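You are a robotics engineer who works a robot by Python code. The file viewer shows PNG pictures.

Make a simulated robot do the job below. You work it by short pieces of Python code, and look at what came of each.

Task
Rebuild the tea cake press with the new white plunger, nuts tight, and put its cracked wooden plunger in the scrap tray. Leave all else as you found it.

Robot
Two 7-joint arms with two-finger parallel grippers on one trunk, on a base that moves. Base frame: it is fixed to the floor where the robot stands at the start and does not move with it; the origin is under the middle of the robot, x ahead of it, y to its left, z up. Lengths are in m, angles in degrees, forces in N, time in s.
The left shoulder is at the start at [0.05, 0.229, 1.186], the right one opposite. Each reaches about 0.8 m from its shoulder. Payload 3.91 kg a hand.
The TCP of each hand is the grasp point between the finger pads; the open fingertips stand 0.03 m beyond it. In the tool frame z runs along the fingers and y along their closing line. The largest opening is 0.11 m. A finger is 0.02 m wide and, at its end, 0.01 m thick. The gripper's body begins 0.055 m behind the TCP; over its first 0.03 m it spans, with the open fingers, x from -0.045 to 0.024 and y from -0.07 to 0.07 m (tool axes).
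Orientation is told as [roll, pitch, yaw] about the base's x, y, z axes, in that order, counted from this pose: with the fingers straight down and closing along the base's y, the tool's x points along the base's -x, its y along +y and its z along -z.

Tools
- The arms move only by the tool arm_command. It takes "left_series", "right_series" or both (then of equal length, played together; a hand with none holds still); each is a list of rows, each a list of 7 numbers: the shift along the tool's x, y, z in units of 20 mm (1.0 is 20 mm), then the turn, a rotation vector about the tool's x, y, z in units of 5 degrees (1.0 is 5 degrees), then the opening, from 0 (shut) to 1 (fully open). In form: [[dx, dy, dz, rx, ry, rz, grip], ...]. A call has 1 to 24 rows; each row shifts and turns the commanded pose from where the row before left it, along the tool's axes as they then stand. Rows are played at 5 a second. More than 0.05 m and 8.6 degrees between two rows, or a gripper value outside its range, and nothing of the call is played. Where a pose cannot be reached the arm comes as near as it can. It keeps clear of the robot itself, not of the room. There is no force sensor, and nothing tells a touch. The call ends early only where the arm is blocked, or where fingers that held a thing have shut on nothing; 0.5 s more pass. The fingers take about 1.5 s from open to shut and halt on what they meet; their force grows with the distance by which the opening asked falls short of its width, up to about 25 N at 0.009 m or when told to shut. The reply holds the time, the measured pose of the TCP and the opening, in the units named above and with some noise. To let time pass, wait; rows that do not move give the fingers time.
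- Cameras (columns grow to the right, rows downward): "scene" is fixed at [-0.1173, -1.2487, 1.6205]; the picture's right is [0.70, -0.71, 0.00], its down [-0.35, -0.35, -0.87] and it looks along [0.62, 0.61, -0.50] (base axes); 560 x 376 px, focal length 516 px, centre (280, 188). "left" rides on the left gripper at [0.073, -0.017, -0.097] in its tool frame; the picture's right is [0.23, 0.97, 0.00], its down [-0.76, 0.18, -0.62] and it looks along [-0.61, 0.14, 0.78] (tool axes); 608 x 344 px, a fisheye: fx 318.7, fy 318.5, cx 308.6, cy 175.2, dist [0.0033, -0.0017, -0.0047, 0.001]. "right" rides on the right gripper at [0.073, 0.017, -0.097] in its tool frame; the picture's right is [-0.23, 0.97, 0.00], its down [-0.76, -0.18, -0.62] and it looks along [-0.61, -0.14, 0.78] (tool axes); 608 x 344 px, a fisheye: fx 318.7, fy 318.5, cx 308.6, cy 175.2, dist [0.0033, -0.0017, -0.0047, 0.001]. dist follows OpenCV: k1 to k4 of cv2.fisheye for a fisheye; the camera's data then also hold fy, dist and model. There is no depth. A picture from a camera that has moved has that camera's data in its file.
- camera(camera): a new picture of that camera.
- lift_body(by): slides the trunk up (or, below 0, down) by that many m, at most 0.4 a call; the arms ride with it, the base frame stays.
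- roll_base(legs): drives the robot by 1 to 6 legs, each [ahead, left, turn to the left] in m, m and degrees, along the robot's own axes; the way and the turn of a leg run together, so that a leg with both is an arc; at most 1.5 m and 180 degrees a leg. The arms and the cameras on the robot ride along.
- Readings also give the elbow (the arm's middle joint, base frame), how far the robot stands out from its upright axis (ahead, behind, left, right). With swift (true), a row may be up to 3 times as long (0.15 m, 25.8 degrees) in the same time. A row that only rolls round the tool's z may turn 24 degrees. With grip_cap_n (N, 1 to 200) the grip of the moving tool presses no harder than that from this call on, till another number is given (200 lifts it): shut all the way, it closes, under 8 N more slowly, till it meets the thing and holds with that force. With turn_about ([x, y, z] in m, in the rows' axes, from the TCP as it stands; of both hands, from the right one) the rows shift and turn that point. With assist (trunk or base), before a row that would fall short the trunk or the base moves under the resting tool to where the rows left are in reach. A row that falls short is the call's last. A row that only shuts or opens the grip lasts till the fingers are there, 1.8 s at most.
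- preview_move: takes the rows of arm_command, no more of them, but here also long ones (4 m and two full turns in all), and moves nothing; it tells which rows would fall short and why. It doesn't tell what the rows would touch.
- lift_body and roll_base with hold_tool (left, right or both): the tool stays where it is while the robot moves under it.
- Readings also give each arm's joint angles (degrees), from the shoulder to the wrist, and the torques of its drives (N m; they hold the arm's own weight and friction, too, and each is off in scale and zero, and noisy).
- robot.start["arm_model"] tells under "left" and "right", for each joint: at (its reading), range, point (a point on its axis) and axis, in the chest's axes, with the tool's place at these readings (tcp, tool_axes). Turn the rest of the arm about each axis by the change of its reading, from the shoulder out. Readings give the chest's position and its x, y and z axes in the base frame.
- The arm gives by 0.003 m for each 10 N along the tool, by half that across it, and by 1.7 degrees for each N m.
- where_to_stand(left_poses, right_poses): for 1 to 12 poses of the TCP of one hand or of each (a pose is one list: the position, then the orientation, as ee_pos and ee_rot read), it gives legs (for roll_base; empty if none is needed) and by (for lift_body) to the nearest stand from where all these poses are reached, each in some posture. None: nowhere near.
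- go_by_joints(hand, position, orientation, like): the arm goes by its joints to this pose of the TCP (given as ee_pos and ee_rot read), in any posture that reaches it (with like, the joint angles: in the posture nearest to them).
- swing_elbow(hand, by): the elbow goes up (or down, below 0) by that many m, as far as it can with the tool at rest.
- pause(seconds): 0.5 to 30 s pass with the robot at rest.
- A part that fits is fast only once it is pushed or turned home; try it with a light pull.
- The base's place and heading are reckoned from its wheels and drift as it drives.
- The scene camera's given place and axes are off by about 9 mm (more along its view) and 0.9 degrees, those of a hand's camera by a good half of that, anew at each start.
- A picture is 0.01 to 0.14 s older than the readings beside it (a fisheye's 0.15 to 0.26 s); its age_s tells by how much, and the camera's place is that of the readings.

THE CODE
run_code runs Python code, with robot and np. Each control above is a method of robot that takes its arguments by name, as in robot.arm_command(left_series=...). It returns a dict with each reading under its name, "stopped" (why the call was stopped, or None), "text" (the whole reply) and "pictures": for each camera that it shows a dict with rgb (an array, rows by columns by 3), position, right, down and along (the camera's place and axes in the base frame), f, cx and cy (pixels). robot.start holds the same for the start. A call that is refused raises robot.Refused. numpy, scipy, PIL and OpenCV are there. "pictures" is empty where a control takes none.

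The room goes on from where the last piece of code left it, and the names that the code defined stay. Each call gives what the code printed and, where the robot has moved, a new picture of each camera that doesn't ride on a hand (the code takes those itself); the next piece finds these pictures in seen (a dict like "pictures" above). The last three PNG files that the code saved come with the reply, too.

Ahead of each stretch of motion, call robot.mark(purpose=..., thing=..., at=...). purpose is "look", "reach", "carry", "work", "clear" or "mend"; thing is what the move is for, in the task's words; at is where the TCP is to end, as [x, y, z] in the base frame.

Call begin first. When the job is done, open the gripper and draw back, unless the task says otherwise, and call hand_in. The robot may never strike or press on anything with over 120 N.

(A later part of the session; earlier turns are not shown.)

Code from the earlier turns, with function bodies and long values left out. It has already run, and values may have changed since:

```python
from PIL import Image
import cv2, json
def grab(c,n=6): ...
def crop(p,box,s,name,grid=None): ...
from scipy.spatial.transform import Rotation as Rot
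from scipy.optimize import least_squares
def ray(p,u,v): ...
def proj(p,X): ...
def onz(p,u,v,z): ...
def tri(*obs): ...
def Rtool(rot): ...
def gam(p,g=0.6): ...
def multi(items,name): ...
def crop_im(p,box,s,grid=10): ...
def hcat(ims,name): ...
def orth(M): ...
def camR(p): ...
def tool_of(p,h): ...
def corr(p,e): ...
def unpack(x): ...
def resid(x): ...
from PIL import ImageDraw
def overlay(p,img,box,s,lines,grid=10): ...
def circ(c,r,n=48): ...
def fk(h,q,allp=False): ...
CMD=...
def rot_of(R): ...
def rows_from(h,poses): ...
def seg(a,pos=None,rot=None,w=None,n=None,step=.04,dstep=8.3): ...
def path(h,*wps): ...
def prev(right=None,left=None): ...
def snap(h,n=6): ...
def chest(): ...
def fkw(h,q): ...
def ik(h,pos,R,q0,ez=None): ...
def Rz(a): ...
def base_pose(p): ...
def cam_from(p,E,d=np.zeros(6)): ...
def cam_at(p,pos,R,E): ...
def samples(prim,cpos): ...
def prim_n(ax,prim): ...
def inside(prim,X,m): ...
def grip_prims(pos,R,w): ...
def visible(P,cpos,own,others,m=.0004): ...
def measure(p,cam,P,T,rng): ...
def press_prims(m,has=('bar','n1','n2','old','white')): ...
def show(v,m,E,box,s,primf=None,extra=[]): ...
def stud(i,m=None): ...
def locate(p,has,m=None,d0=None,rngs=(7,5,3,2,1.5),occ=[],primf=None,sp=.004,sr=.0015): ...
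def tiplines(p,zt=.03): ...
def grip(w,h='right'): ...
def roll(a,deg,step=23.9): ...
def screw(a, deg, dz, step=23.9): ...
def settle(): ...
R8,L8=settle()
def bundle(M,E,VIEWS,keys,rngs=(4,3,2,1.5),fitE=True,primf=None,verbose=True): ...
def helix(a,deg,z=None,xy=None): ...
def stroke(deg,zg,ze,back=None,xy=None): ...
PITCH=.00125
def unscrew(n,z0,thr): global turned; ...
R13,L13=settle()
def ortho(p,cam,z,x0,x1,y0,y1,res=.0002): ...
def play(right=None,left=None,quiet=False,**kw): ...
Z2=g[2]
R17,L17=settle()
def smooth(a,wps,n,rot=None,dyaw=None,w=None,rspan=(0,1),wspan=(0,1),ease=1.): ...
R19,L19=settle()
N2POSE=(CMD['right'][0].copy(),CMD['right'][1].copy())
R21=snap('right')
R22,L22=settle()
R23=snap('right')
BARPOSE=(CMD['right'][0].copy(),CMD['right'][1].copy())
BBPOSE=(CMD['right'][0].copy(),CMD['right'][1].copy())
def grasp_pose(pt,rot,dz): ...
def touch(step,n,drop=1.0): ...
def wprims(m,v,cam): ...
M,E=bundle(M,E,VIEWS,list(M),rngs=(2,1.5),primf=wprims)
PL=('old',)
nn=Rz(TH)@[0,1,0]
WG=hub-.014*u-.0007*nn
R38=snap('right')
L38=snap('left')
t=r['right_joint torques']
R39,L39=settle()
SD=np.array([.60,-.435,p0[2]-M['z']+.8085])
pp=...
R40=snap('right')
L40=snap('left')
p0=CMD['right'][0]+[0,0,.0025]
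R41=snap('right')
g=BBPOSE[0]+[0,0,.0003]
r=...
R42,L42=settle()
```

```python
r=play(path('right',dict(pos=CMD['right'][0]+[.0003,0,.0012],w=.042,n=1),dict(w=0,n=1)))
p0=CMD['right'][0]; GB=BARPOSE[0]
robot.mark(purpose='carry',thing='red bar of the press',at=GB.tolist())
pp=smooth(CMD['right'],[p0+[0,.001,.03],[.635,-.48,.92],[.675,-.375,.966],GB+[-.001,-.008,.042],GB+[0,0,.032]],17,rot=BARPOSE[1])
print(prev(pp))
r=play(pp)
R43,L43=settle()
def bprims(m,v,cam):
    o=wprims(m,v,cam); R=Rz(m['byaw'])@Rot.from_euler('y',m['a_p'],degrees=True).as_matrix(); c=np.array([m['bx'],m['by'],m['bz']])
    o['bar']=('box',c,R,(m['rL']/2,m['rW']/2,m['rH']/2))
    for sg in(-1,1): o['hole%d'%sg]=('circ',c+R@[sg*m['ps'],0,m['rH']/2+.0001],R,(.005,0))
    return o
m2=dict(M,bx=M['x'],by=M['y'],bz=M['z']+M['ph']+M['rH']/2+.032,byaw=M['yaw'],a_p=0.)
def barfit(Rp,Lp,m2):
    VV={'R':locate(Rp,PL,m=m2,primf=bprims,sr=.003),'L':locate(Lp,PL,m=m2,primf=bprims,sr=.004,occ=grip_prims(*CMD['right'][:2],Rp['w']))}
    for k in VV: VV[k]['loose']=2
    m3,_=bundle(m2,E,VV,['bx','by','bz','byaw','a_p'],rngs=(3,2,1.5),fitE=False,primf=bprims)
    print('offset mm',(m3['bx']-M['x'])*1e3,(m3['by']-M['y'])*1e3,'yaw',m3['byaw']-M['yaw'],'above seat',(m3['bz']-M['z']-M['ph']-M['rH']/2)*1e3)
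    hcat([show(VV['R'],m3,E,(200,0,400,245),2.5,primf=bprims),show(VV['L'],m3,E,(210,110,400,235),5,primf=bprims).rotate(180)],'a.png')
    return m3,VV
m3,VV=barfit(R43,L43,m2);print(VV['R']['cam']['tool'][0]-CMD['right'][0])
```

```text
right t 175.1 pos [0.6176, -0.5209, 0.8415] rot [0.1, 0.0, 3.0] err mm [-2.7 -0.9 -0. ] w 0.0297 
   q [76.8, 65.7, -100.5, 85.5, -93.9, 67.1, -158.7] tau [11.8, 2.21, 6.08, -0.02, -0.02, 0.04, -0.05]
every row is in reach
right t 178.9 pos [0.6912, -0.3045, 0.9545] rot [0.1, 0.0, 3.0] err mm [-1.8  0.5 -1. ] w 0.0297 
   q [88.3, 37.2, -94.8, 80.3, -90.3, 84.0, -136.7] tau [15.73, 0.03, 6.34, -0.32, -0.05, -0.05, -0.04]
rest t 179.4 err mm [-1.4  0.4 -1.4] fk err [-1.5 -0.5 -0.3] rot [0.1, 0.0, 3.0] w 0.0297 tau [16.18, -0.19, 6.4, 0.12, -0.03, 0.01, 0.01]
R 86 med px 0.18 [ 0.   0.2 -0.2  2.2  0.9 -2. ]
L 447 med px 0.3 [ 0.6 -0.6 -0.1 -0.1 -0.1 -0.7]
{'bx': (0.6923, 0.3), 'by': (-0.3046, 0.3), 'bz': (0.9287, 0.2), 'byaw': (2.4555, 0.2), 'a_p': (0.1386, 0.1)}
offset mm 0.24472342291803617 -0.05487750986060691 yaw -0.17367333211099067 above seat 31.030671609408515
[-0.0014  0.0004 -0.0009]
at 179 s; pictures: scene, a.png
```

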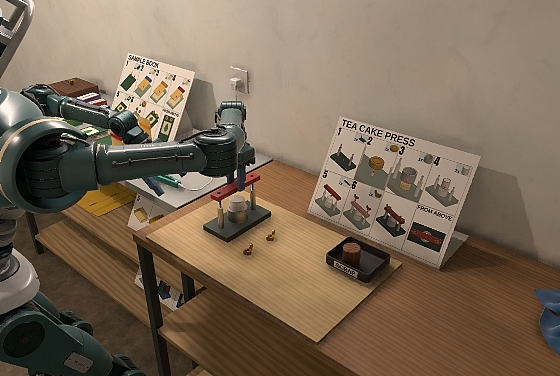

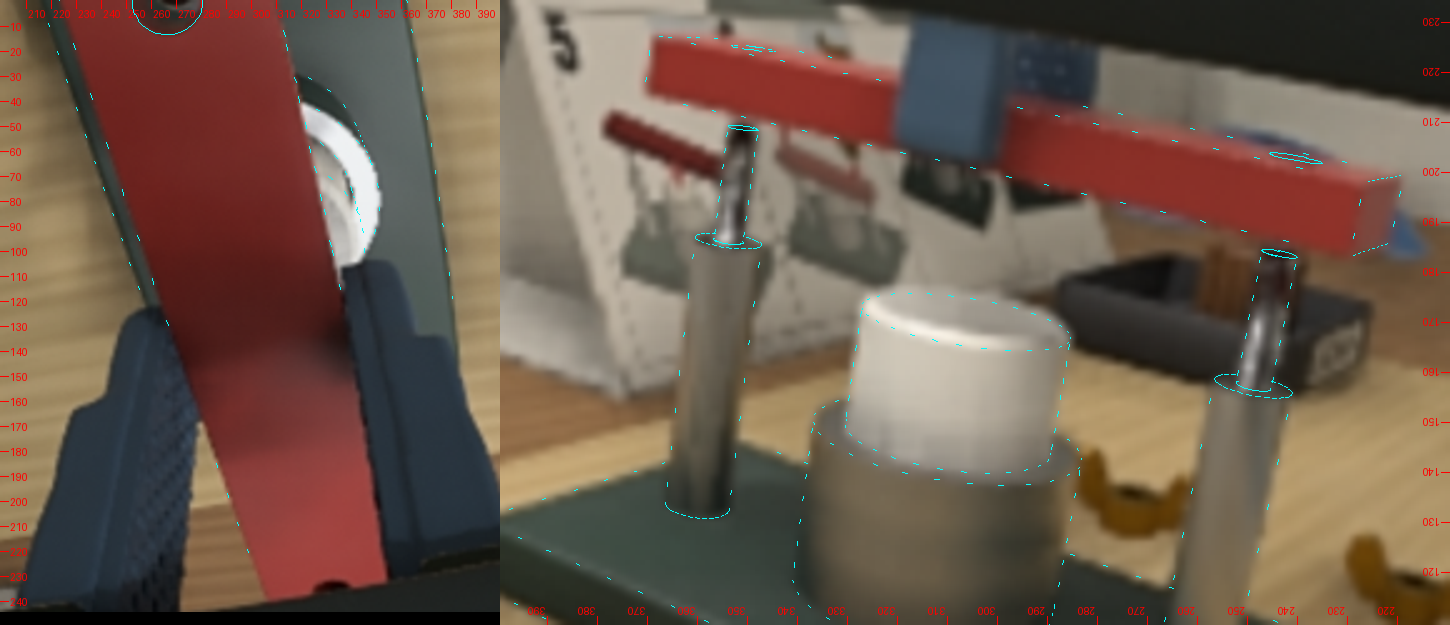

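```python
p0=CMD['right'][0]+[-.0002,0,0]; seat=p0-[0,0,.031]
r=play(path('right',dict(pos=p0-[0,0,.009],n=4)))
t=r['right_joint torques']
if t[0]+t[2]>20.5:
    r=play(path('right',dict(pos=seat+[0,0,.002],n=5),dict(pos=seat-[0,0,.002],n=2)))
R44,L44=settle()
m4,VV=barfit(R44,L44,dict(m3,bz=m3['bz']-.031))
hcat([crop_im(L22,(210,100,400,235),3.5).rotate(180),crop_im(L44,(210,100,400,235),3.5).rotate(180)],'b.png')
```

```text
right t 180.6 pos [0.6922, -0.3056, 0.9473] rot [0.1, 0.0, 3.0] err mm [-0.6 -0.6  0.8] w 0.0297 
   q [87.5, 37.1, -95.0, 79.9, -90.8, 83.1, -136.9] tau [16.09, -0.09, 6.22, -0.26, -0.12, -0.08, -0.01]
right t 182.1 pos [0.6938, -0.3034, 0.9241] rot [0.1, 0.0, 3.0] err mm [1.  1.6 1.6] w 0.0297 
   q [85.2, 36.5, -95.7, 78.8, -92.0, 80.8, -137.1] tau [15.83, -0.05, 6.03, 0.08, -0.04, 0.1, 0.0]
rest t 182.6 err mm [1.  1.6 1.6] fk err [-0.8  0.   1.2] rot [0.1, 0.0, 3.0] w 0.0297 tau [15.6, 0.3, 5.85, 0.55, -0.14, -0.15, 0.08]
R 97 med px 0.22 [-1.6 -0.7 -0.7 -0.1 -2.2 -0.1]
L 349 med px 0.28 [ 0.4 -0.9 -0.2  1.2 -1.2 -0.6]
{'bx': (0.6924, 0.2), 'by': (-0.304, 0.2), 'bz': (0.8975, 0.2), 'byaw': (2.5841, 0.2), 'a_p': (0.0045, 0.2)}
offset mm 0.41121927045062456 0.5040463309893828 yaw -0.0451194187519266 above seat -0.1983590597184519
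at 183 s; pictures: scene, a.png, b.png
```

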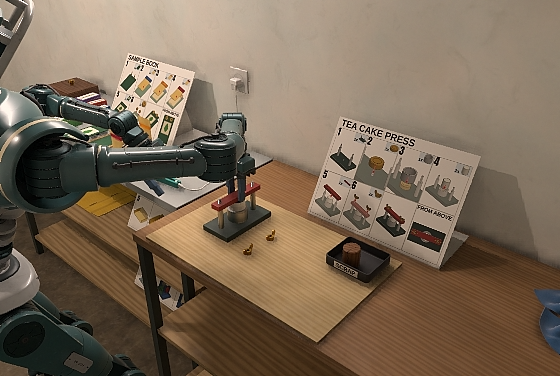

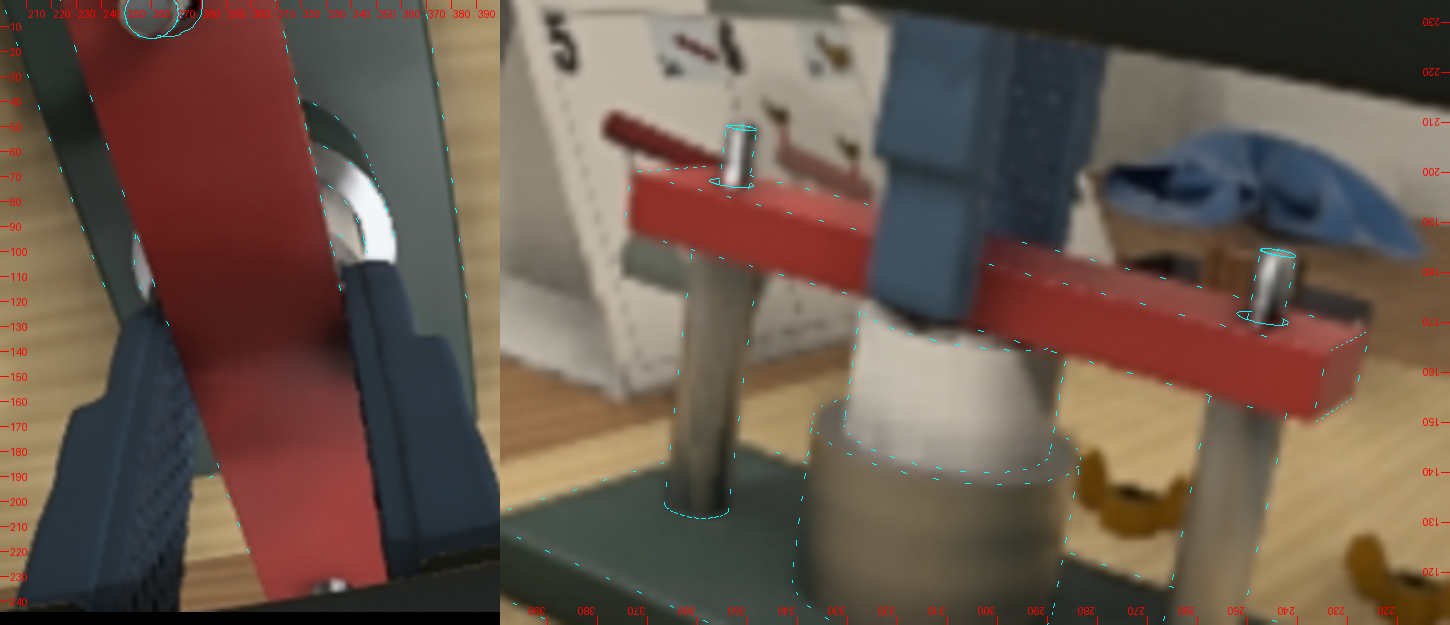

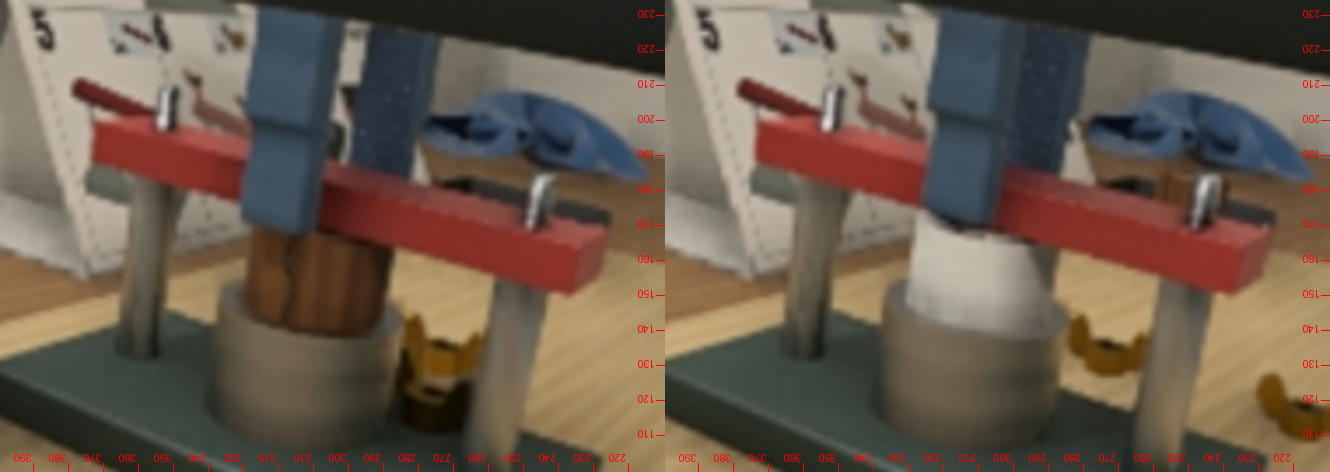

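```python
p0=CMD['right'][0]+[-.0002,-.0003,.0003]
robot.mark(purpose='clear',thing='red bar of the press',at=(p0+[0,0,.03]).tolist())
r=play(grip(.048))
g=np.array([.70,-.43,.8392])
robot.mark(purpose='reach',thing='far nut',at=g.tolist())
r=play(smooth(CMD['right'],[p0+[0,0,.02],[.694,-.335,.957],[.698,-.405,.92],g+[0,0,.03],g],12,rot=N2POSE[1],w=.034,rspan=(.3,.7),wspan=(.35,.7)))
R45,L45=settle()
# the nut's place in the tool frame, from the rim and the hole of its hub
def nut_in_tool(p,x0=(0,0,.0205)):
    cam=cam_at(p,np.zeros(3),np.eye(3),E); x=np.array(x0,float); a=np.arange(48)/48*2*np.pi; U=np.stack([np.cos(a),np.sin(a),0*a],1);T=np.stack([-np.sin(a),np.cos(a),0*a],1)
    keep=np.abs(np.sin(a))>.4
    if p['w']<.024: keep&=np.abs(np.sin(a))<.85
    Q=np.r_[U[keep]*M['hr'],U*.0037];T=np.r_[T[keep],T]
    for rng in(4,3,2,1.5):
        uv,n,ok,w=measure(p,cam,x+Q,T,rng)
        x=least_squares(lambda y:((proj(cam,y*1e-3+Q)-uv)*n).sum(1)*w*ok,x*1e3,loss='cauchy',f_scale=.5).x*1e-3
    return np.round(x*1e3,2),np.round(proj(cam,x),1)
for nm,p in(('R8',R8),('R13',R13),('R17',R17),('R19',R19),('R21',R21),('R45',R45)): print(nm,nut_in_tool(p))
hcat([crop_im(R17,(260,90,360,200),5),crop_im(R45,(260,90,360,200),5)],'a.png')
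```

```text
right t 183.1 pos [0.6924, -0.3044, 0.9228] rot [0.1, 0.0, 3.0] err mm [-0.4  0.6  0.3] w 0.0477 
   q [85.1, 36.4, -95.7, 78.7, -92.1, 80.7, -137.1] tau [14.92, 0.26, 5.73, 0.26, -0.04, -0.03, 0.01]
right t 185.8 pos [0.6985, -0.4297, 0.8386] rot [0.0, -0.2, 10.7] err mm [-1.5  0.3 -0.6] w 0.0356 
   q [77.0, 45.4, -98.2, 68.9, -92.5, 70.3, -162.9] tau [14.65, 1.31, 5.2, 0.12, -0.15, -0.07, 0.04]
rest t 186.3 err mm [-1.5  0.5 -0.1] fk err [-1.3  0.6  1.5] rot [0.0, -0.2, 10.7] w 0.0356 tau [14.97, 1.94, 5.15, 0.19, -0.05, 0.03, 0.0]
R8 (array([ 3.39,  0.72, 14.53]), array([306.7, 142.7]))
R13 (array([ 1.83,  0.26, 16.9 ]), array([306.5, 143. ]))
R17 (array([ 2.08,  0.67, 15.23]), array([307.3, 144.4]))
R19 (array([8.79, 1.96, 4.86]), array([306.7, 144.1]))
R21 (array([ 2.71,  0.17, 17.11]), array([305.8, 141.1]))
R45 (array([ 0.91, -0.67, 19.26]), array([304.9, 142.2]))
at 186 s; pictures: scene, a.png
```

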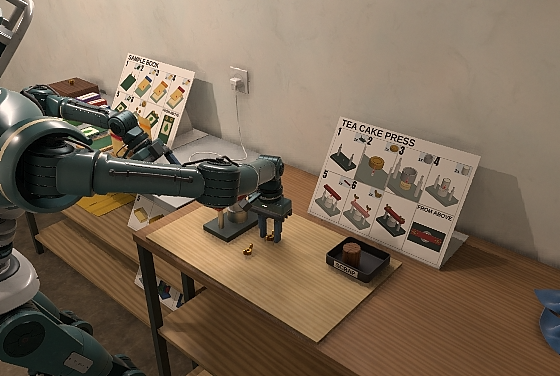

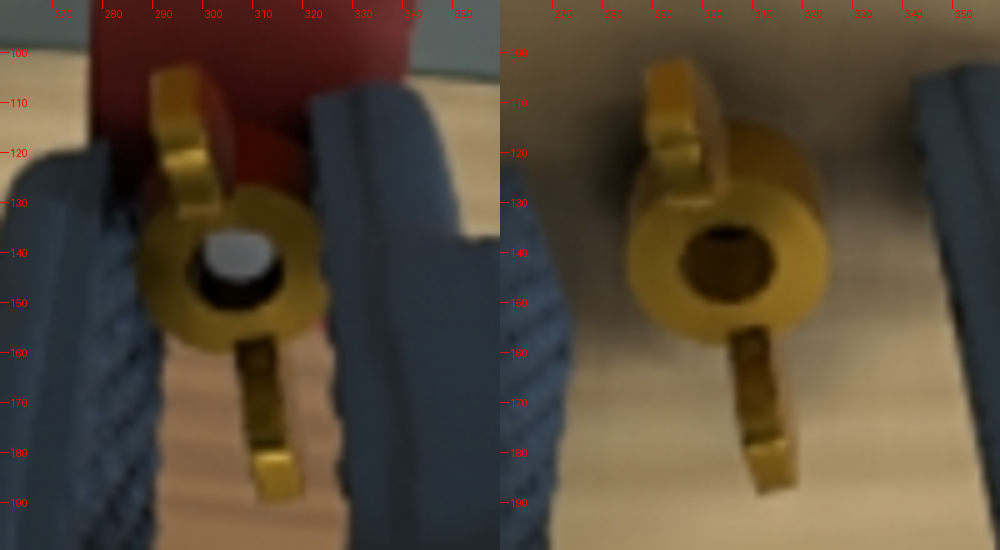

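```python
Rt=CMD['right'][1]
r=play(path('right',dict(pos=CMD['right'][0]+Rt@[.0002,-.0006,0],w=.028,n=1),dict(w=0,n=1)))
p0=CMD['right'][0];H2P=np.array([.7562,-.302,.954])
robot.mark(purpose='carry',thing='far nut',at=[.7562,-.302,.941])
pp=smooth(CMD['right'],[p0+[0,0,.02],[.704,-.422,.895],[.735,-.355,.958],H2P+[-.003,-.007,.01],H2P],16,rot=[0,0,21.5],rspan=(.35,.95))
print(prev(pp))
r=play(pp)
R46,L46=settle()
def nprims(m,v,cam):
    o=bprims(m,v,cam)
    for k,sg in(('s1',-1),('s2',1)):
        q=o[k];o[k]=('cyl',q[1]+[0,0,m['rH']],q[2],(m['tr'],m['th']-m['rH']))
    return o
MB={k:m4[k] for k in m4};MB['bz']=M['z']+M['ph']+M['rH']/2
def nut_off(p,i,zt=.0202):
    uv=nut_in_tool(p)[1]; o,d=ray(cam_at(p,np.zeros(3),np.eye(3),E),*uv); nt=o+d*(zt-o[2])/d[2]
    v=locate(p,PL,m=MB,primf=nprims,sr=.002,occ=[('cyl',CMD['right'][0]-[0,0,.033],np.eye(3),(.011,.014)),('box',CMD['right'][0]-[0,0,.02],CMD['right'][1],(.022,.004,.012))]); tp,tR=v['cam']['tool']
    w=tp+tR@(nt+[0,0,.0113]); print('uv',uv,'in tool',nt*1e3,'tool-cmd',(tp-CMD['right'][0])*1e3,'nut base - stud foot',(w-stud(i))*1e3,'fit',v['med'],v['n']); return v,w-stud(i)
v,off=nut_off(R46,2)
hcat([show(v,MB,E,(220,40,400,220),4,primf=nprims),crop_im(L46,(310,170,390,240),8).rotate(180)],'a.png')
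sv=CMD['right'];CMD['right']=[R17['cmd'][0],R17['cmd'][1],0];_,ref2=nut_off(R17,2);CMD['right']=sv
```

```text
right t 187.3 pos [0.7003, -0.4298, 0.8411] rot [0.0, -0.3, 10.6] err mm [0.4 0.8 1.9] w 0.0172 
   q [77.0, 45.3, -98.2, 68.6, -92.5, 70.2, -163.1] tau [14.17, 1.35, 4.8, 0.24, -0.04, 0.03, -0.02]
every row is in reach
right t 190.9 pos [0.7543, -0.3023, 0.9547] rot [0.1, 0.1, 21.0] err mm [-1.9 -0.3  0.7] w 0.0169 
   q [87.4, 26.0, -93.5, 56.6, -89.4, 84.8, -167.4] tau [17.42, -0.44, 5.09, -0.15, -0.04, 0.01, 0.06]
rest t 191.4 err mm [-1.9  0.   0.9] fk err [-1.1 -0.2  0.9] rot [0.1, 0.1, 21.0] w 0.0169 tau [17.71, 0.03, 4.93, -0.03, -0.04, 0.03, 0.01]
uv [306.4 141.1] in tool [ 0.7438 -0.0306 20.2   ] tool-cmd [-1.1631  0.0908  0.4933] nut base - stud foot [-1.4984 -0.5216 18.5617] fit 0.13629475522925416 45
uv [307.3 144.4] in tool [-1.026  -0.0439 20.2   ] tool-cmd [-1.1061  0.6231  0.2284] nut base - stud foot [0.3258 0.5113 5.5857] fit 0.17365399050489017 36
at 191 s; pictures: scene, a.png
```

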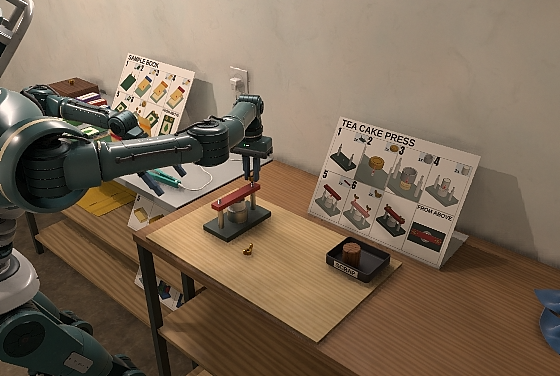

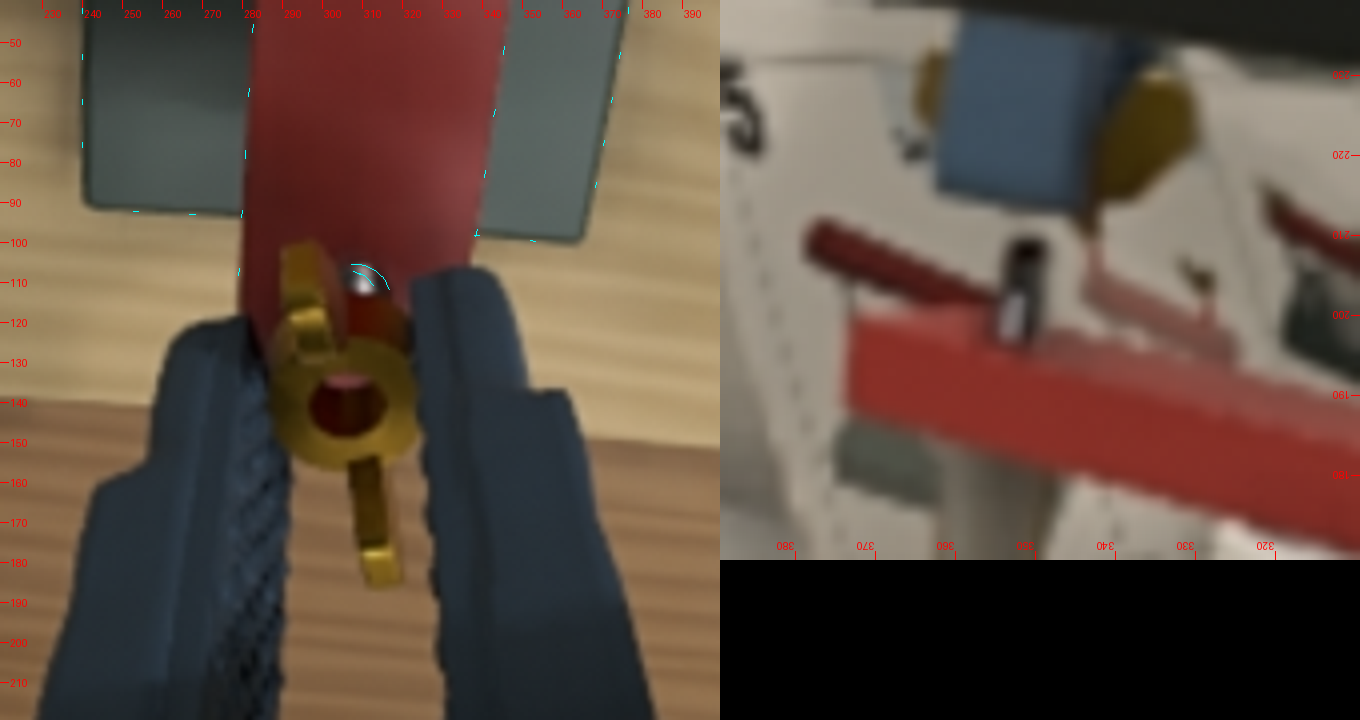

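```python
def side(Lp,i,yaw,has,primf,m):
    v=locate(Lp,has,m=m,primf=primf,sr=.004,occ=[('cyl',stud(i)+[0,0,.001],np.eye(3),(.026,.09))]); cam=v['cam']
    u=Rz(yaw)@[1,0,0]; ts=np.arange(.028,-.028,-.0001); zs=np.arange(.046,-.006,-.0001); T,Z=np.meshgrid(ts,zs)
    X=stud(i)+T.reshape(-1,1)*u+Z.reshape(-1,1)*[0,0,1]; uv=proj(cam,X).reshape(T.shape+(2,)).astype(np.float32)
    im=Image.fromarray(cv2.remap(gam(Lp,.8),uv[...,0],uv[...,1],cv2.INTER_CUBIC)); d=ImageDraw.Draw(im)
    for t in(-.02,0,.02): d.line([((.028-t)*1e4,0),((.028-t)*1e4,520)],fill='cyan')
    for z in(0,.01,.02,.03,.04): d.line([(0,(.046-z)*1e4),(560,(.046-z)*1e4)],fill='cyan')
    return im
hcat([side(L17,2,21,('bar','old','white'),None,M),side(L46,2,21,PL,nprims,MB)],'a.png')
```

```text
at 191 s; pictures: a.png
```

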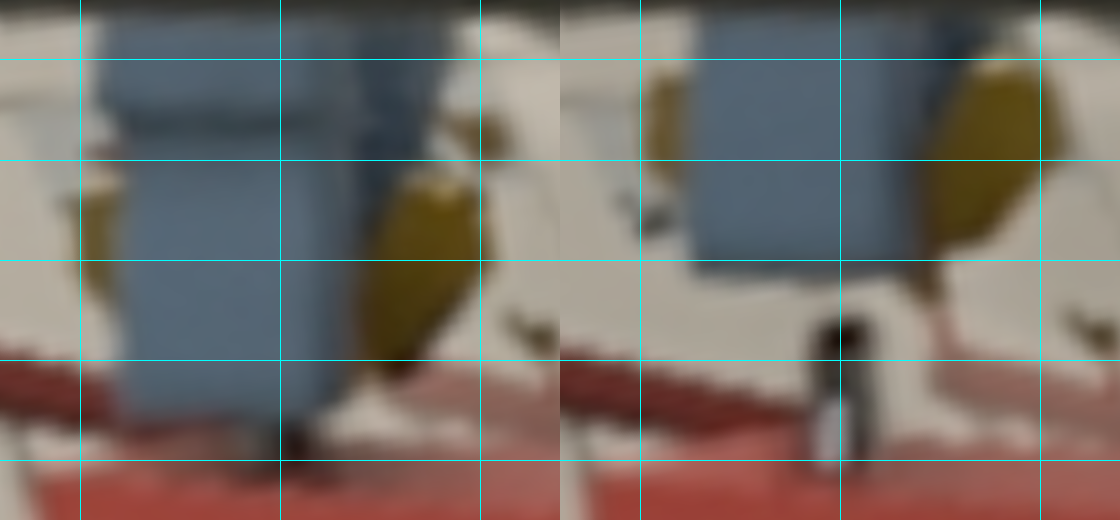

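```python
p0=CMD['right'][0]+[.0012,.0007,0]
r=play(path('right',dict(pos=p0-[0,0,.002],n=1),dict(pos=p0-[0,0,.009],n=4)))
t=r['right_joint torques']
if t[0]+t[2]>20.8:
    r=play(path('right',dict(pos=p0-[0,0,.0142],n=3)))
R47,L47=settle()
v,off=nut_off(R47,2)
hcat([crop_im(R17,(260,90,360,200),4),crop_im(R47,(260,90,360,200),4),side(L47,2,21,PL,nprims,MB)],'a.png')
```

```text
right t 192.9 pos [0.7571, -0.3018, 0.9457] rot [0.1, 0.1, 21.0] err mm [-0.3 -0.5  0.7] w 0.0169 
   q [86.4, 25.4, -93.6, 55.5, -89.7, 83.9, -167.8] tau [17.18, -0.37, 4.87, -0.35, -0.1, -0.07, -0.02]
right t 193.7 pos [0.7569, -0.3011, 0.9423] rot [0.0, 0.2, 21.0] err mm [-0.5  0.2  2.5] w 0.0169 
   q [86.1, 25.2, -93.7, 55.1, -89.8, 83.7, -168.0] tau [16.58, -0.27, 4.71, 0.35, -0.02, -0.58, 0.06]
rest t 194.2 err mm [-0.5  0.2  2.5] fk err [-0.9 -0.8  1.7] rot [0.0, 0.2, 21.0] w 0.0168 tau [16.6, -0.6, 4.68, 0.25, 0.03, -0.59, 0.01]
uv [306.6 141.3] in tool [ 0.6223  0.0306 20.2   ] tool-cmd [-1.664  -0.0408  1.8378] nut base - stud foot [-0.7343  0.0797  5.707 ] fit 0.12564372911101707 32
at 194 s; pictures: scene, a.png
```

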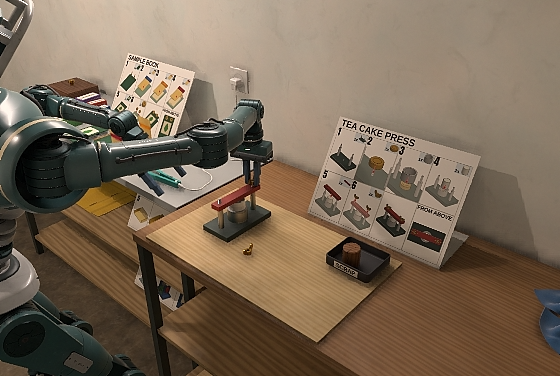

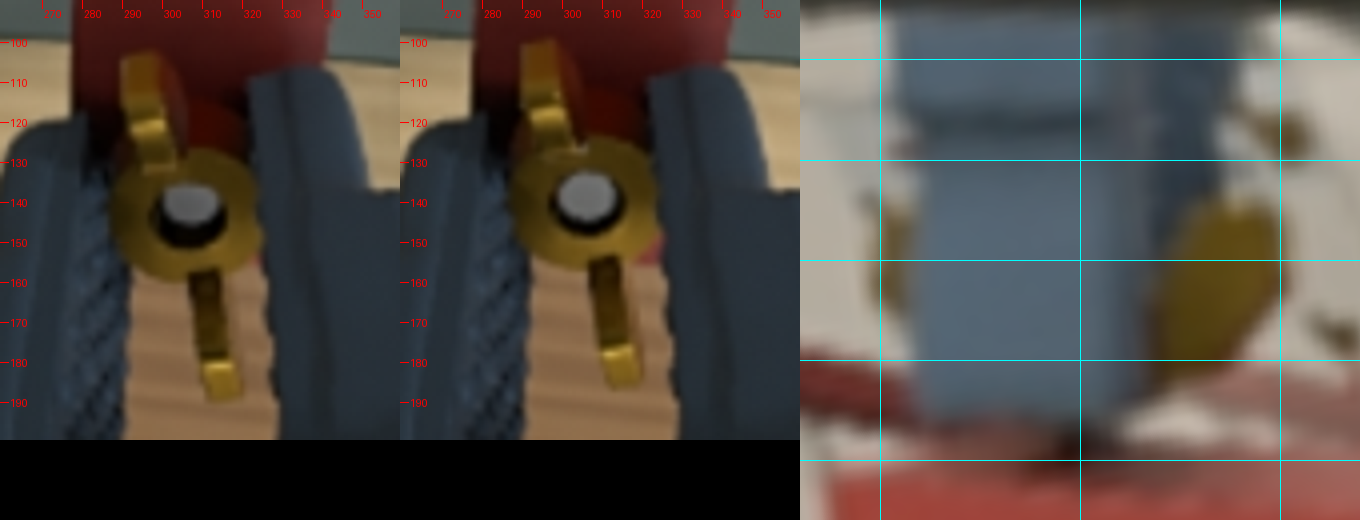

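```python
def helical(c,deg,dz,step=22.5):
    p,R,g=CMD['right']; e=p-np.r_[c,p[2]]; n=int(np.ceil(abs(deg)/step))
    return [(np.r_[c,p[2]+dz*k]+Rz(deg*k)@e,Rz(deg*k)@R,g) for k in np.arange(1,n+1)/n]
C2=np.array([.7567,-.3018])
robot.mark(purpose='work',thing='far nut',at=[.7567,-.3018,.936])
r=play(helical(C2,-330,-.0011),swift=True); turned=330
R48,L48=settle()
v,off=nut_off(R48,2)
hcat([crop_im(R47,(260,90,360,200),4),crop_im(R48,(260,90,360,200),4),side(L48,2,51,PL,nprims,MB)],'a.png')
```

```text
right t 197.8 pos [0.7573, -0.301, 0.9389] rot [-0.1, 0.1, 51.1] err mm [0.2 0.  0.2] w 0.0168 
   q [86.5, 25.1, -95.9, 55.2, -88.5, 82.2, 162.2] tau [15.32, -1.11, 4.37, -0.35, -0.07, -0.66, 0.07]
rest t 198.3 err mm [0.3 0.  0.2] fk err [-0.6 -0.7 -3. ] rot [-0.1, 0.1, 51.1] w 0.0168 tau [15.49, -1.05, 4.37, -0.29, -0.03, -0.64, 0.03]
uv [306.4 141.7] in tool [ 0.4405 -0.1029 20.2   ] tool-cmd [-1.6121 -0.0518  1.3507] nut base - stud foot [-0.5047  0.0568  4.1189] fit 0.3384252181381632 77
at 198 s; pictures: scene, a.png
```

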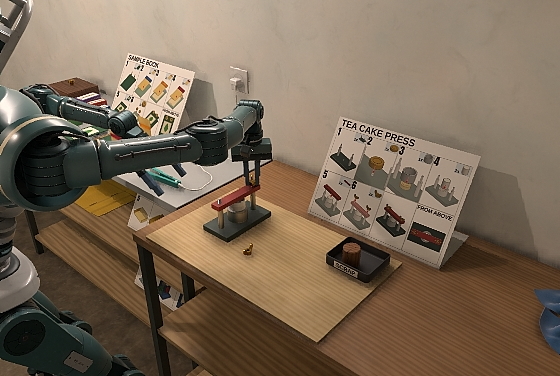

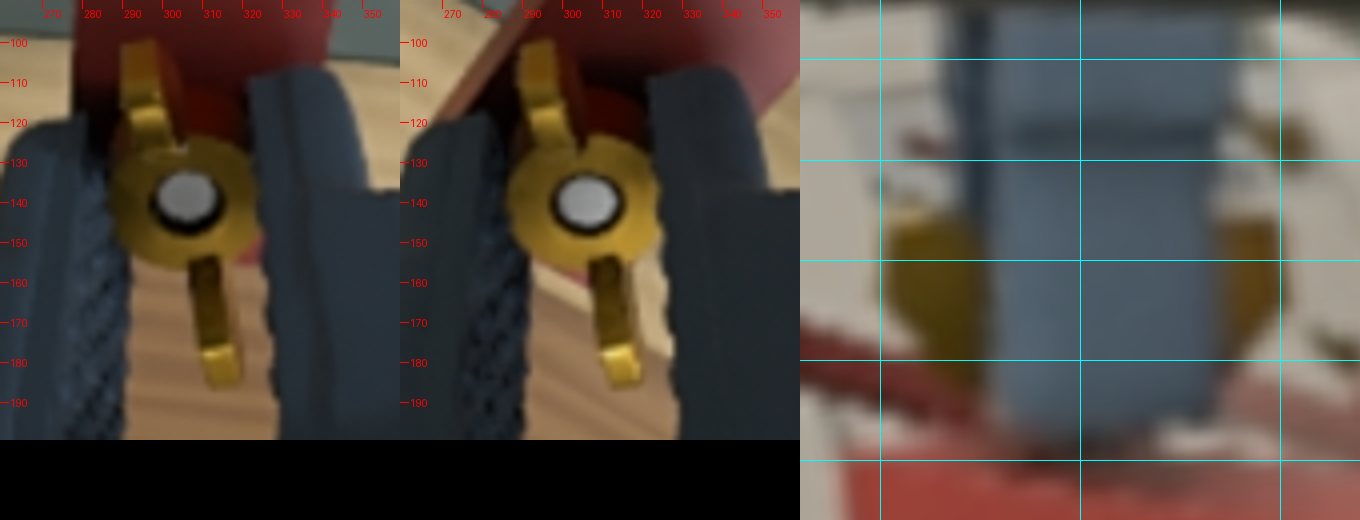

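```python
def screw_in(n,z0,xy):
    global turned
    for i in range(n):
        zr=lambda t:z0+max(0,.005-PITCH*t/360)
        r=play(stroke(-180,zr(turned),zr(turned+180)+.0002,xy=xy),quiet=True); turned+=180
        t=r['right_joint torques']; print(turned,'err',np.round((r['right_ee_pos']-CMD['right'][0])*1e3,1),'tau',round(t[0]+t[2],1),t[1],t[5],t[6],'w',r['right_gripper_width'],'j7',r['right_joint angles'][6])
        if r['stopped'] or abs(t[6])>.16: break
C2=np.array([.7567,-.3021])
screw_in(5,Z2+.001,C2)
R49,L49=settle()
v,off=nut_off(R49,2)
hcat([crop_im(R48,(260,90,360,200),4),crop_im(R49,(260,90,360,200),4),side(L49,2,51,PL,nprims,MB)],'a.png')
```

```text
510 err [-1.  -0.3 -0.1] tau 21.7 0.22 0.03 0.07 w 0.0168 j7 162.0
690 err [ 0.  -0.7 -0.5] tau 24.0 -0.04 0.1 0.03 w 0.0168 j7 162.0
870 err [ 0.1 -0.6 -0.3] tau 22.0 -0.15 0.03 -0.08 w 0.0171 j7 162.3
1050 err [ 0.  -0.3 -1.3] tau 21.8 0.63 0.02 0.04 w 0.0172 j7 161.6
1230 err [ 0.  -0.3 -1.1] tau 26.1 0.68 0.08 0.0 w 0.0172 j7 162.1
rest t 229.0 err mm [ 0.  -0.3 -1.1] fk err [-1.2 -0.1 -3.7] rot [0.0, 0.1, 51.2] w 0.0172 tau [20.31, 0.28, 6.09, -0.47, -0.22, -0.03, -0.05]
uv [306.7 142.3] in tool [ 0.1057 -0.0471 20.2   ] tool-cmd [-1.688   0.5522 -0.5658] nut base - stud foot [-0.7894 -0.1     0.1588] fit 0.3431819503962876 69
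at 229 s; pictures: scene, a.png
```

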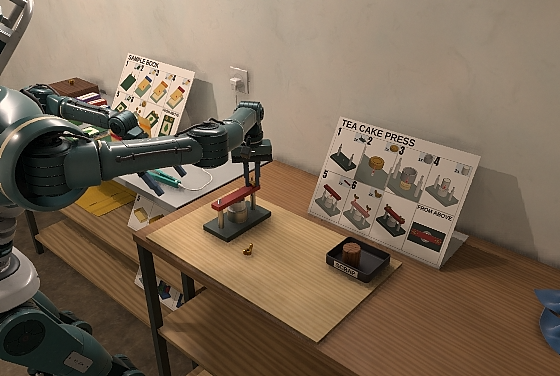

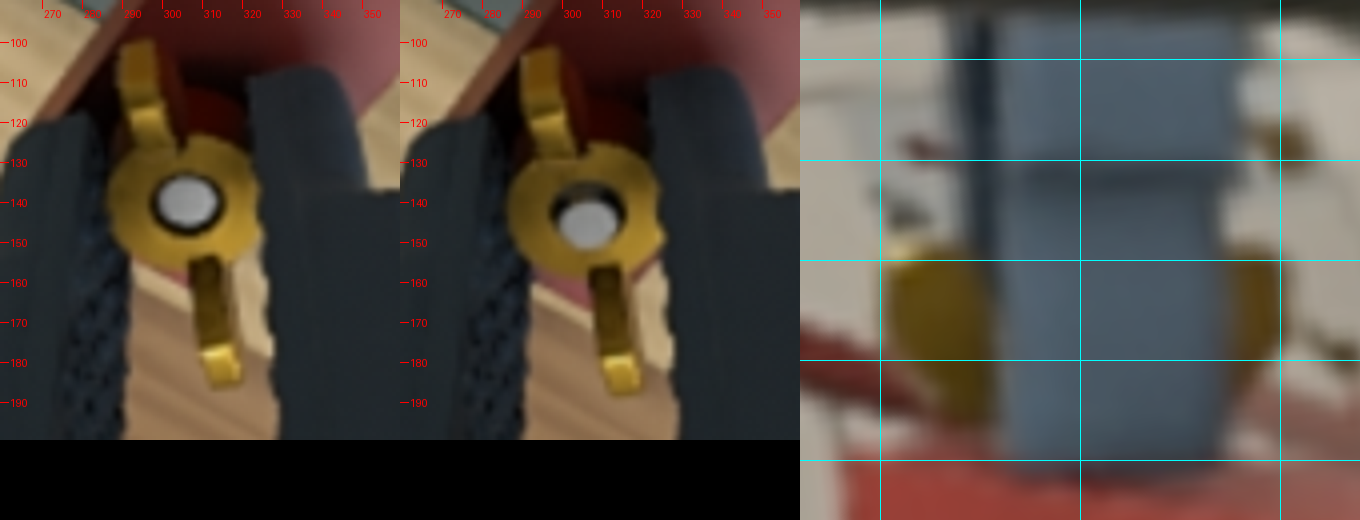

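```python
def shift(a,b,box):
    x0,y0,x1,y1=box; A=cv2.cvtColor(a['rgb'],cv2.COLOR_RGB2GRAY).astype(np.float32);B=cv2.cvtColor(b['rgb'],cv2.COLOR_RGB2GRAY).astype(np.float32)
    c=cv2.matchTemplate(B[y0-12:y1+12,x0-12:x1+12],A[y0:y1,x0:x1],cv2.TM_CCOEFF_NORMED); j,i=np.unravel_index(np.argmax(c[1:-1,1:-1]),(23,23)); j+=1;i+=1
    s=lambda l,m,r:.5*(l-r)/(l-2*m+r)
    return np.array([i-12+s(*c[j,i-1:i+2]),j-12+s(*c[j-1:j+2,i])])
def press_moved(a,b):
    ref=shift(a,b,(470,92,510,126)); return shift(a,b,(243,46,275,72))-ref,shift(a,b,(382,108,408,138))-ref
def tighten(steps,Lref,lim=.17):
    global turned
    for d in steps:
        r=play(roll(CMD['right'],-d),quiet=True); turned+=d; t=r['right_joint torques']; Lp=grab('left',2); m=press_moved(Lref,Lp)
        print(turned,'yaw',r['right_ee_rot'][2],'cmd',round(rot_of(CMD['right'][1])[2],1),'tau7',t[6],'sum',round(t[0]+t[2],1),'w',r['right_gripper_width'],'press px',np.round(m,1).tolist())
        if r['stopped'] or abs(t[6])>lim or np.abs(m).max()>.9: return True
print(press_moved(L8,L49))
a=CMD['right'];pp=[(a[0],a[1],.052/.11)];pp+=helix(pp[-1],180,Z2+.0016,C2);pp.append((pp[-1][0],pp[-1][1],0.));pp+=helix(pp[-1],-30,Z2+.001)
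r=play(pp);turned+=30
tighten([23,23,23,23,23,20,20],L49)
R50=snap('right');L50=snap('left')
hcat([crop_im(R49,(260,90,360,200),4),crop_im(R50,(260,90,360,200),4),crop_im(L50,(210,45,410,235),3).rotate(180)],'a.png')
```

```text
(array([-0.0906,  0.0808]), array([0.0813, 0.2961]))
right t 233.5 pos [0.7567, -0.3023, 0.9363] rot [0.2, -0.2, -158.6] err mm [ 0.  -0.2  0.6] w 0.0171 
   q [85.3, 25.2, -94.2, 55.3, -90.2, 82.6, 11.9] tau [17.07, -0.18, 4.81, -0.26, -0.1, -0.03, 0.02]
1283 yaw 178.2 cmd 178.5 tau7 -0.05 sum 20.3 w 0.0171 press px [[0.1, 0.0], [0.0, 0.0]]
1306 yaw 155.0 cmd 155.5 tau7 0.06 sum 20.1 w 0.0171 press px [[0.3, 0.0], [0.0, 0.0]]
1329 yaw 132.1 cmd 132.5 tau7 0.06 sum 19.7 w 0.0171 press px [[0.2, 0.0], [0.0, 0.0]]
1352 yaw 109.3 cmd 109.5 tau7 0.08 sum 19.4 w 0.0171 press px [[0.2, 0.0], [-0.1, 0.0]]
1375 yaw 86.0 cmd 86.5 tau7 0.09 sum 19.0 w 0.0171 press px [[0.2, 0.0], [0.1, 0.0]]
1395 yaw 66.2 cmd 66.5 tau7 0.07 sum 19.1 w 0.0171 press px [[0.2, 0.0], [0.0, 0.0]]
1415 yaw 46.3 cmd 46.5 tau7 0.08 sum 19.1 w 0.0171 press px [[0.2, 0.0], [-0.0, 0.0]]
at 238 s; pictures: scene, a.png
```

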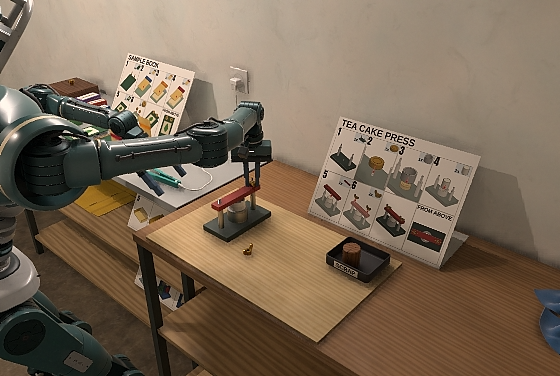

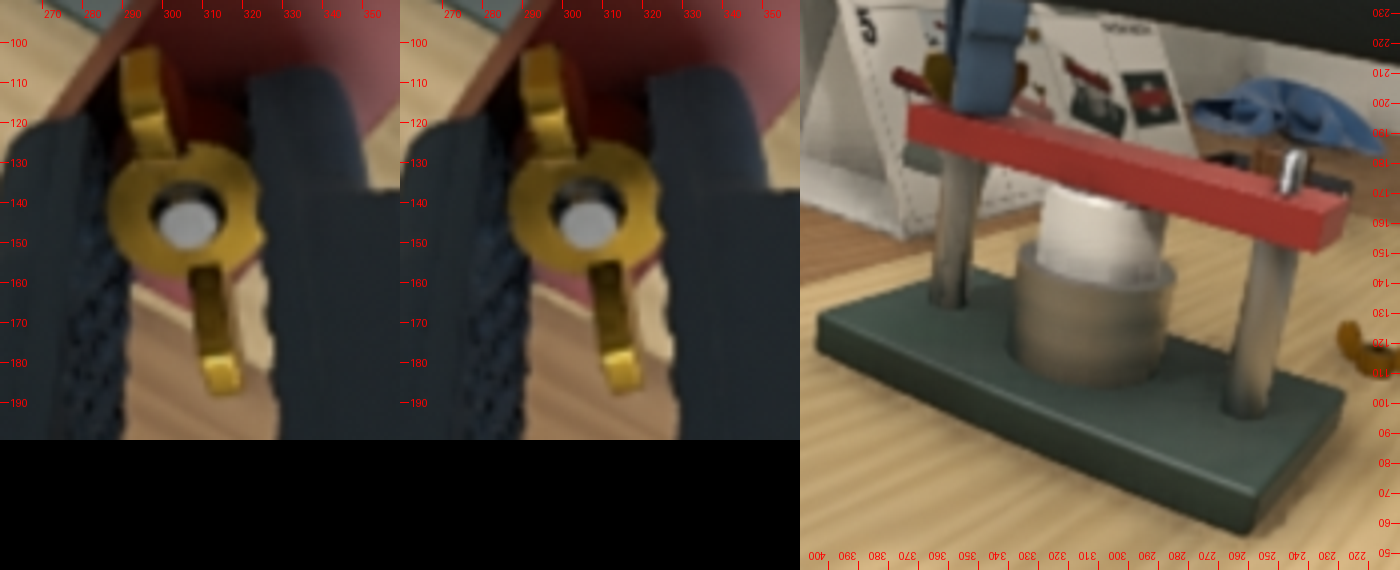

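```python
a=CMD['right'];pp=[(a[0],a[1],.052/.11)];pp+=helix(pp[-1],180,Z2+.0018,C2);pp.append((pp[-1][0],pp[-1][1],0.))
r=play(pp);R51=snap('right')
print(tighten([15,10,10,8,8,8,8,8],L50))
R52,L52=settle()
print(press_moved(L50,L52))
hcat([crop_im(R51,(260,90,360,200),4),crop_im(R52,(260,90,360,200),4),crop_im(L52,(210,45,410,235),3).rotate(180)],'a.png')
```

```text
right t 242.4 pos [0.7567, -0.3022, 0.9357] rot [0.2, -0.1, -133.5] err mm [ 0.  -0.1 -0.8] w 0.0171 
   q [84.9, 25.3, -93.5, 55.4, -90.9, 82.8, -13.1] tau [17.23, -0.04, 4.85, 0.25, 0.02, 0.03, 0.05]
1430 yaw -148.8 cmd -148.5 tau7 0.06 sum 21.7 w 0.0171 press px [[-0.0, -0.1], [0.1, -0.0]]
1440 yaw -158.4 cmd -158.5 tau7 0.11 sum 21.8 w 0.0171 press px [[-0.1, -0.1], [0.1, -0.0]]
1450 yaw -168.7 cmd -168.5 tau7 0.15 sum 21.8 w 0.0171 press px [[-0.1, -0.1], [0.1, 0.0]]
1458 yaw -176.4 cmd -176.5 tau7 0.11 sum 21.7 w 0.0164 press px [[-0.1, -0.1], [0.0, 0.0]]
1466 yaw 175.1 cmd 175.5 tau7 -0.02 sum 21.8 w 0.0163 press px [[-0.1, -0.1], [0.0, -0.0]]
1474 yaw 167.7 cmd 167.5 tau7 0.19 sum 22.0 w 0.0161 press px [[-0.1, -0.1], [0.1, -0.0]]
True
rest t 246.4 err mm [ 0.1 -0.3 -0.9] fk err [-1.1 -0.5 -5.1] rot [0.2, 0.0, 167.7] w 0.016 tau [17.21, 0.16, 4.82, -0.28, -0.07, 0.04, 0.13]
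(array([-0.0347, -0.0677]), array([ 0.0736, -0.0165]))
at 246 s; pictures: scene, a.png
```

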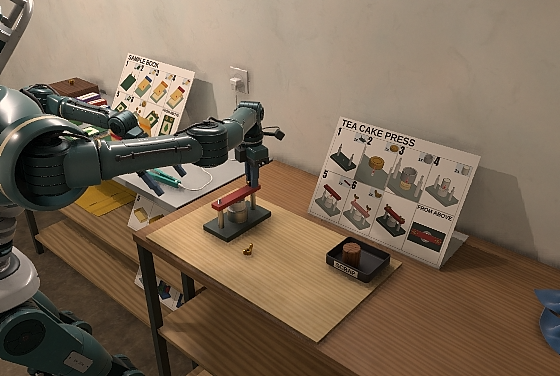

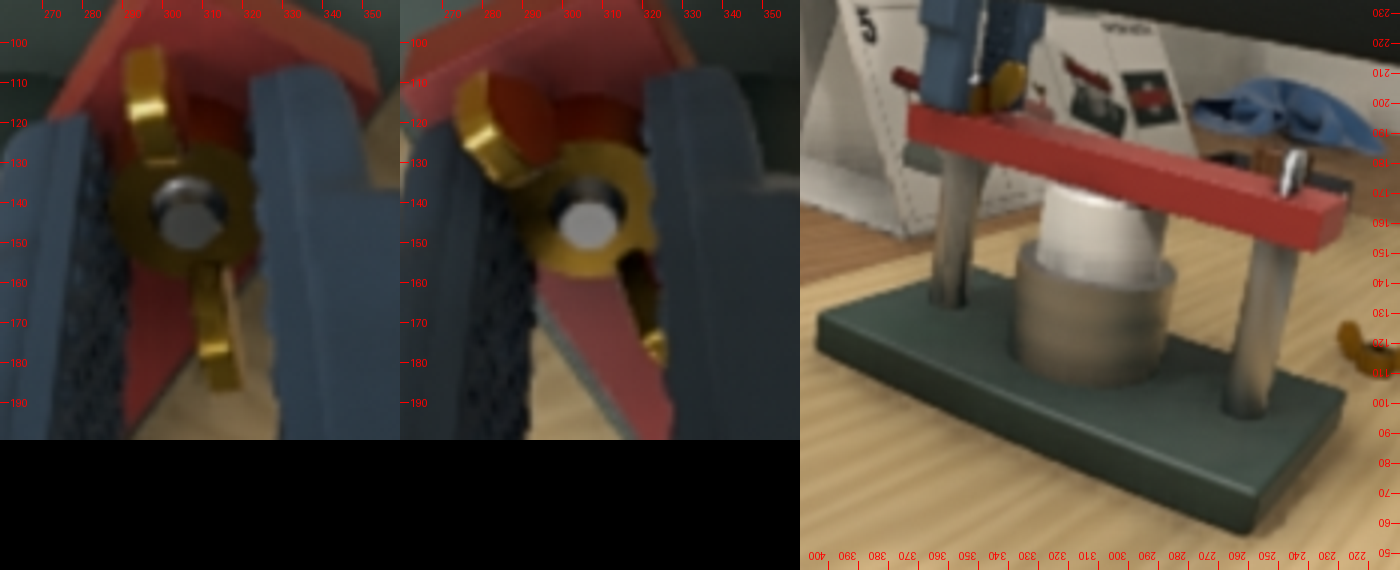

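```python
print(tighten([3,3,3,3],L50,lim=.3))
R53,L53=settle()
print(press_moved(L50,L53))
hcat([crop_im(R52,(260,90,360,200),4),crop_im(R53,(260,90,360,200),4),crop_im(L53,(210,45,410,235),3).rotate(180)],'a.png')
hcat([crop_im(L52,(320,180,380,230),10).rotate(180),crop_im(L53,(320,180,380,230),10).rotate(180)],'b.png')
```

```text
1477 yaw 164.8 cmd 164.5 tau7 0.26 sum 22.0 w 0.016 press px [[-0.0, -0.1], [0.1, -0.0]]
1480 yaw 161.9 cmd 161.5 tau7 0.28 sum 22.1 w 0.016 press px [[-0.0, -0.1], [0.1, -0.0]]
1483 yaw 158.8 cmd 158.5 tau7 0.32 sum 22.0 w 0.0161 press px [[-0.0, -0.1], [0.1, -0.0]]
True
rest t 248.6 err mm [-0.1 -0.3 -1. ] fk err [-1.   0.1 -4.7] rot [0.1, -0.2, 158.8] w 0.0161 tau [17.14, 0.73, 4.97, -0.07, -0.06, -0.12, 0.19]
(array([-0.0315, -0.0763]), array([ 0.0928, -0.0206]))
at 249 s; pictures: scene, a.png, b.png
```

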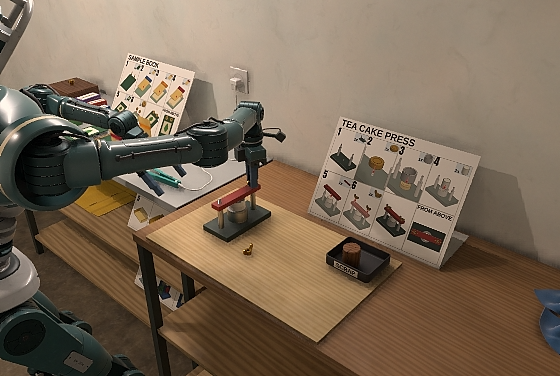

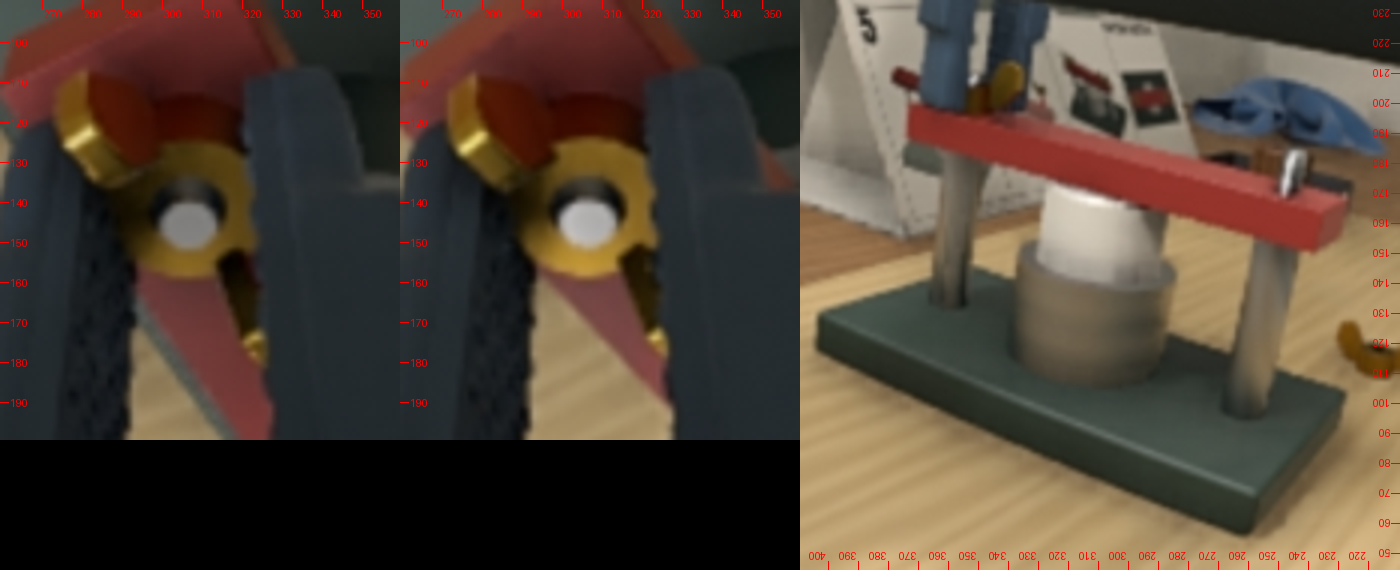

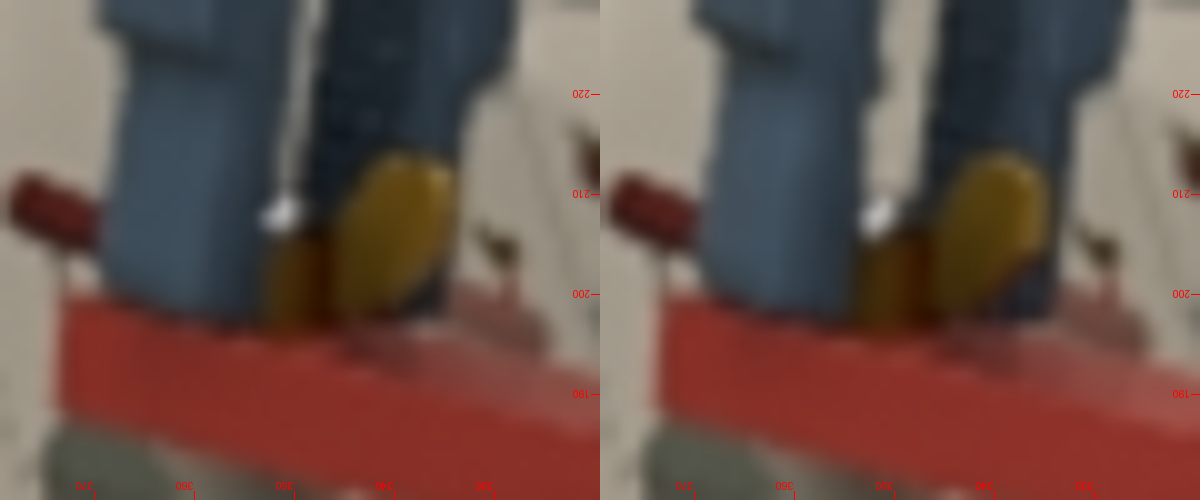

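```python
print(tighten([3,3,3],L50,lim=.42))
R54,L54=settle()
print(press_moved(L50,L54))
hcat([crop_im(R53,(260,90,360,200),4),crop_im(R54,(260,90,360,200),4),crop_im(L54,(210,45,410,235),3).rotate(180)],'a.png')
hcat([crop_im(L53,(320,180,380,230),10).rotate(180),crop_im(L54,(320,180,380,230),10).rotate(180)],'b.png')
```

```text
1486 yaw 156.2 cmd 155.5 tau7 0.35 sum 22.0 w 0.016 press px [[-0.0, -0.1], [0.1, -0.0]]
1489 yaw 152.9 cmd 152.5 tau7 0.3 sum 22.0 w 0.0163 press px [[-0.0, -0.1], [0.1, -0.0]]
1492 yaw 149.9 cmd 149.5 tau7 0.41 sum 21.5 w 0.0163 press px [[-0.1, -0.1], [0.1, -0.0]]
None
rest t 250.5 err mm [-0.1 -0.3 -1. ] fk err [-1.6  0.9 -5.2] rot [0.1, -0.2, 149.7] w 0.0163 tau [17.26, 0.24, 4.71, -0.32, 0.03, 0.13, 0.25]
(array([-0.0237, -0.0909]), array([ 0.0778, -0.0293]))
at 250 s; pictures: scene, a.png, b.png
```

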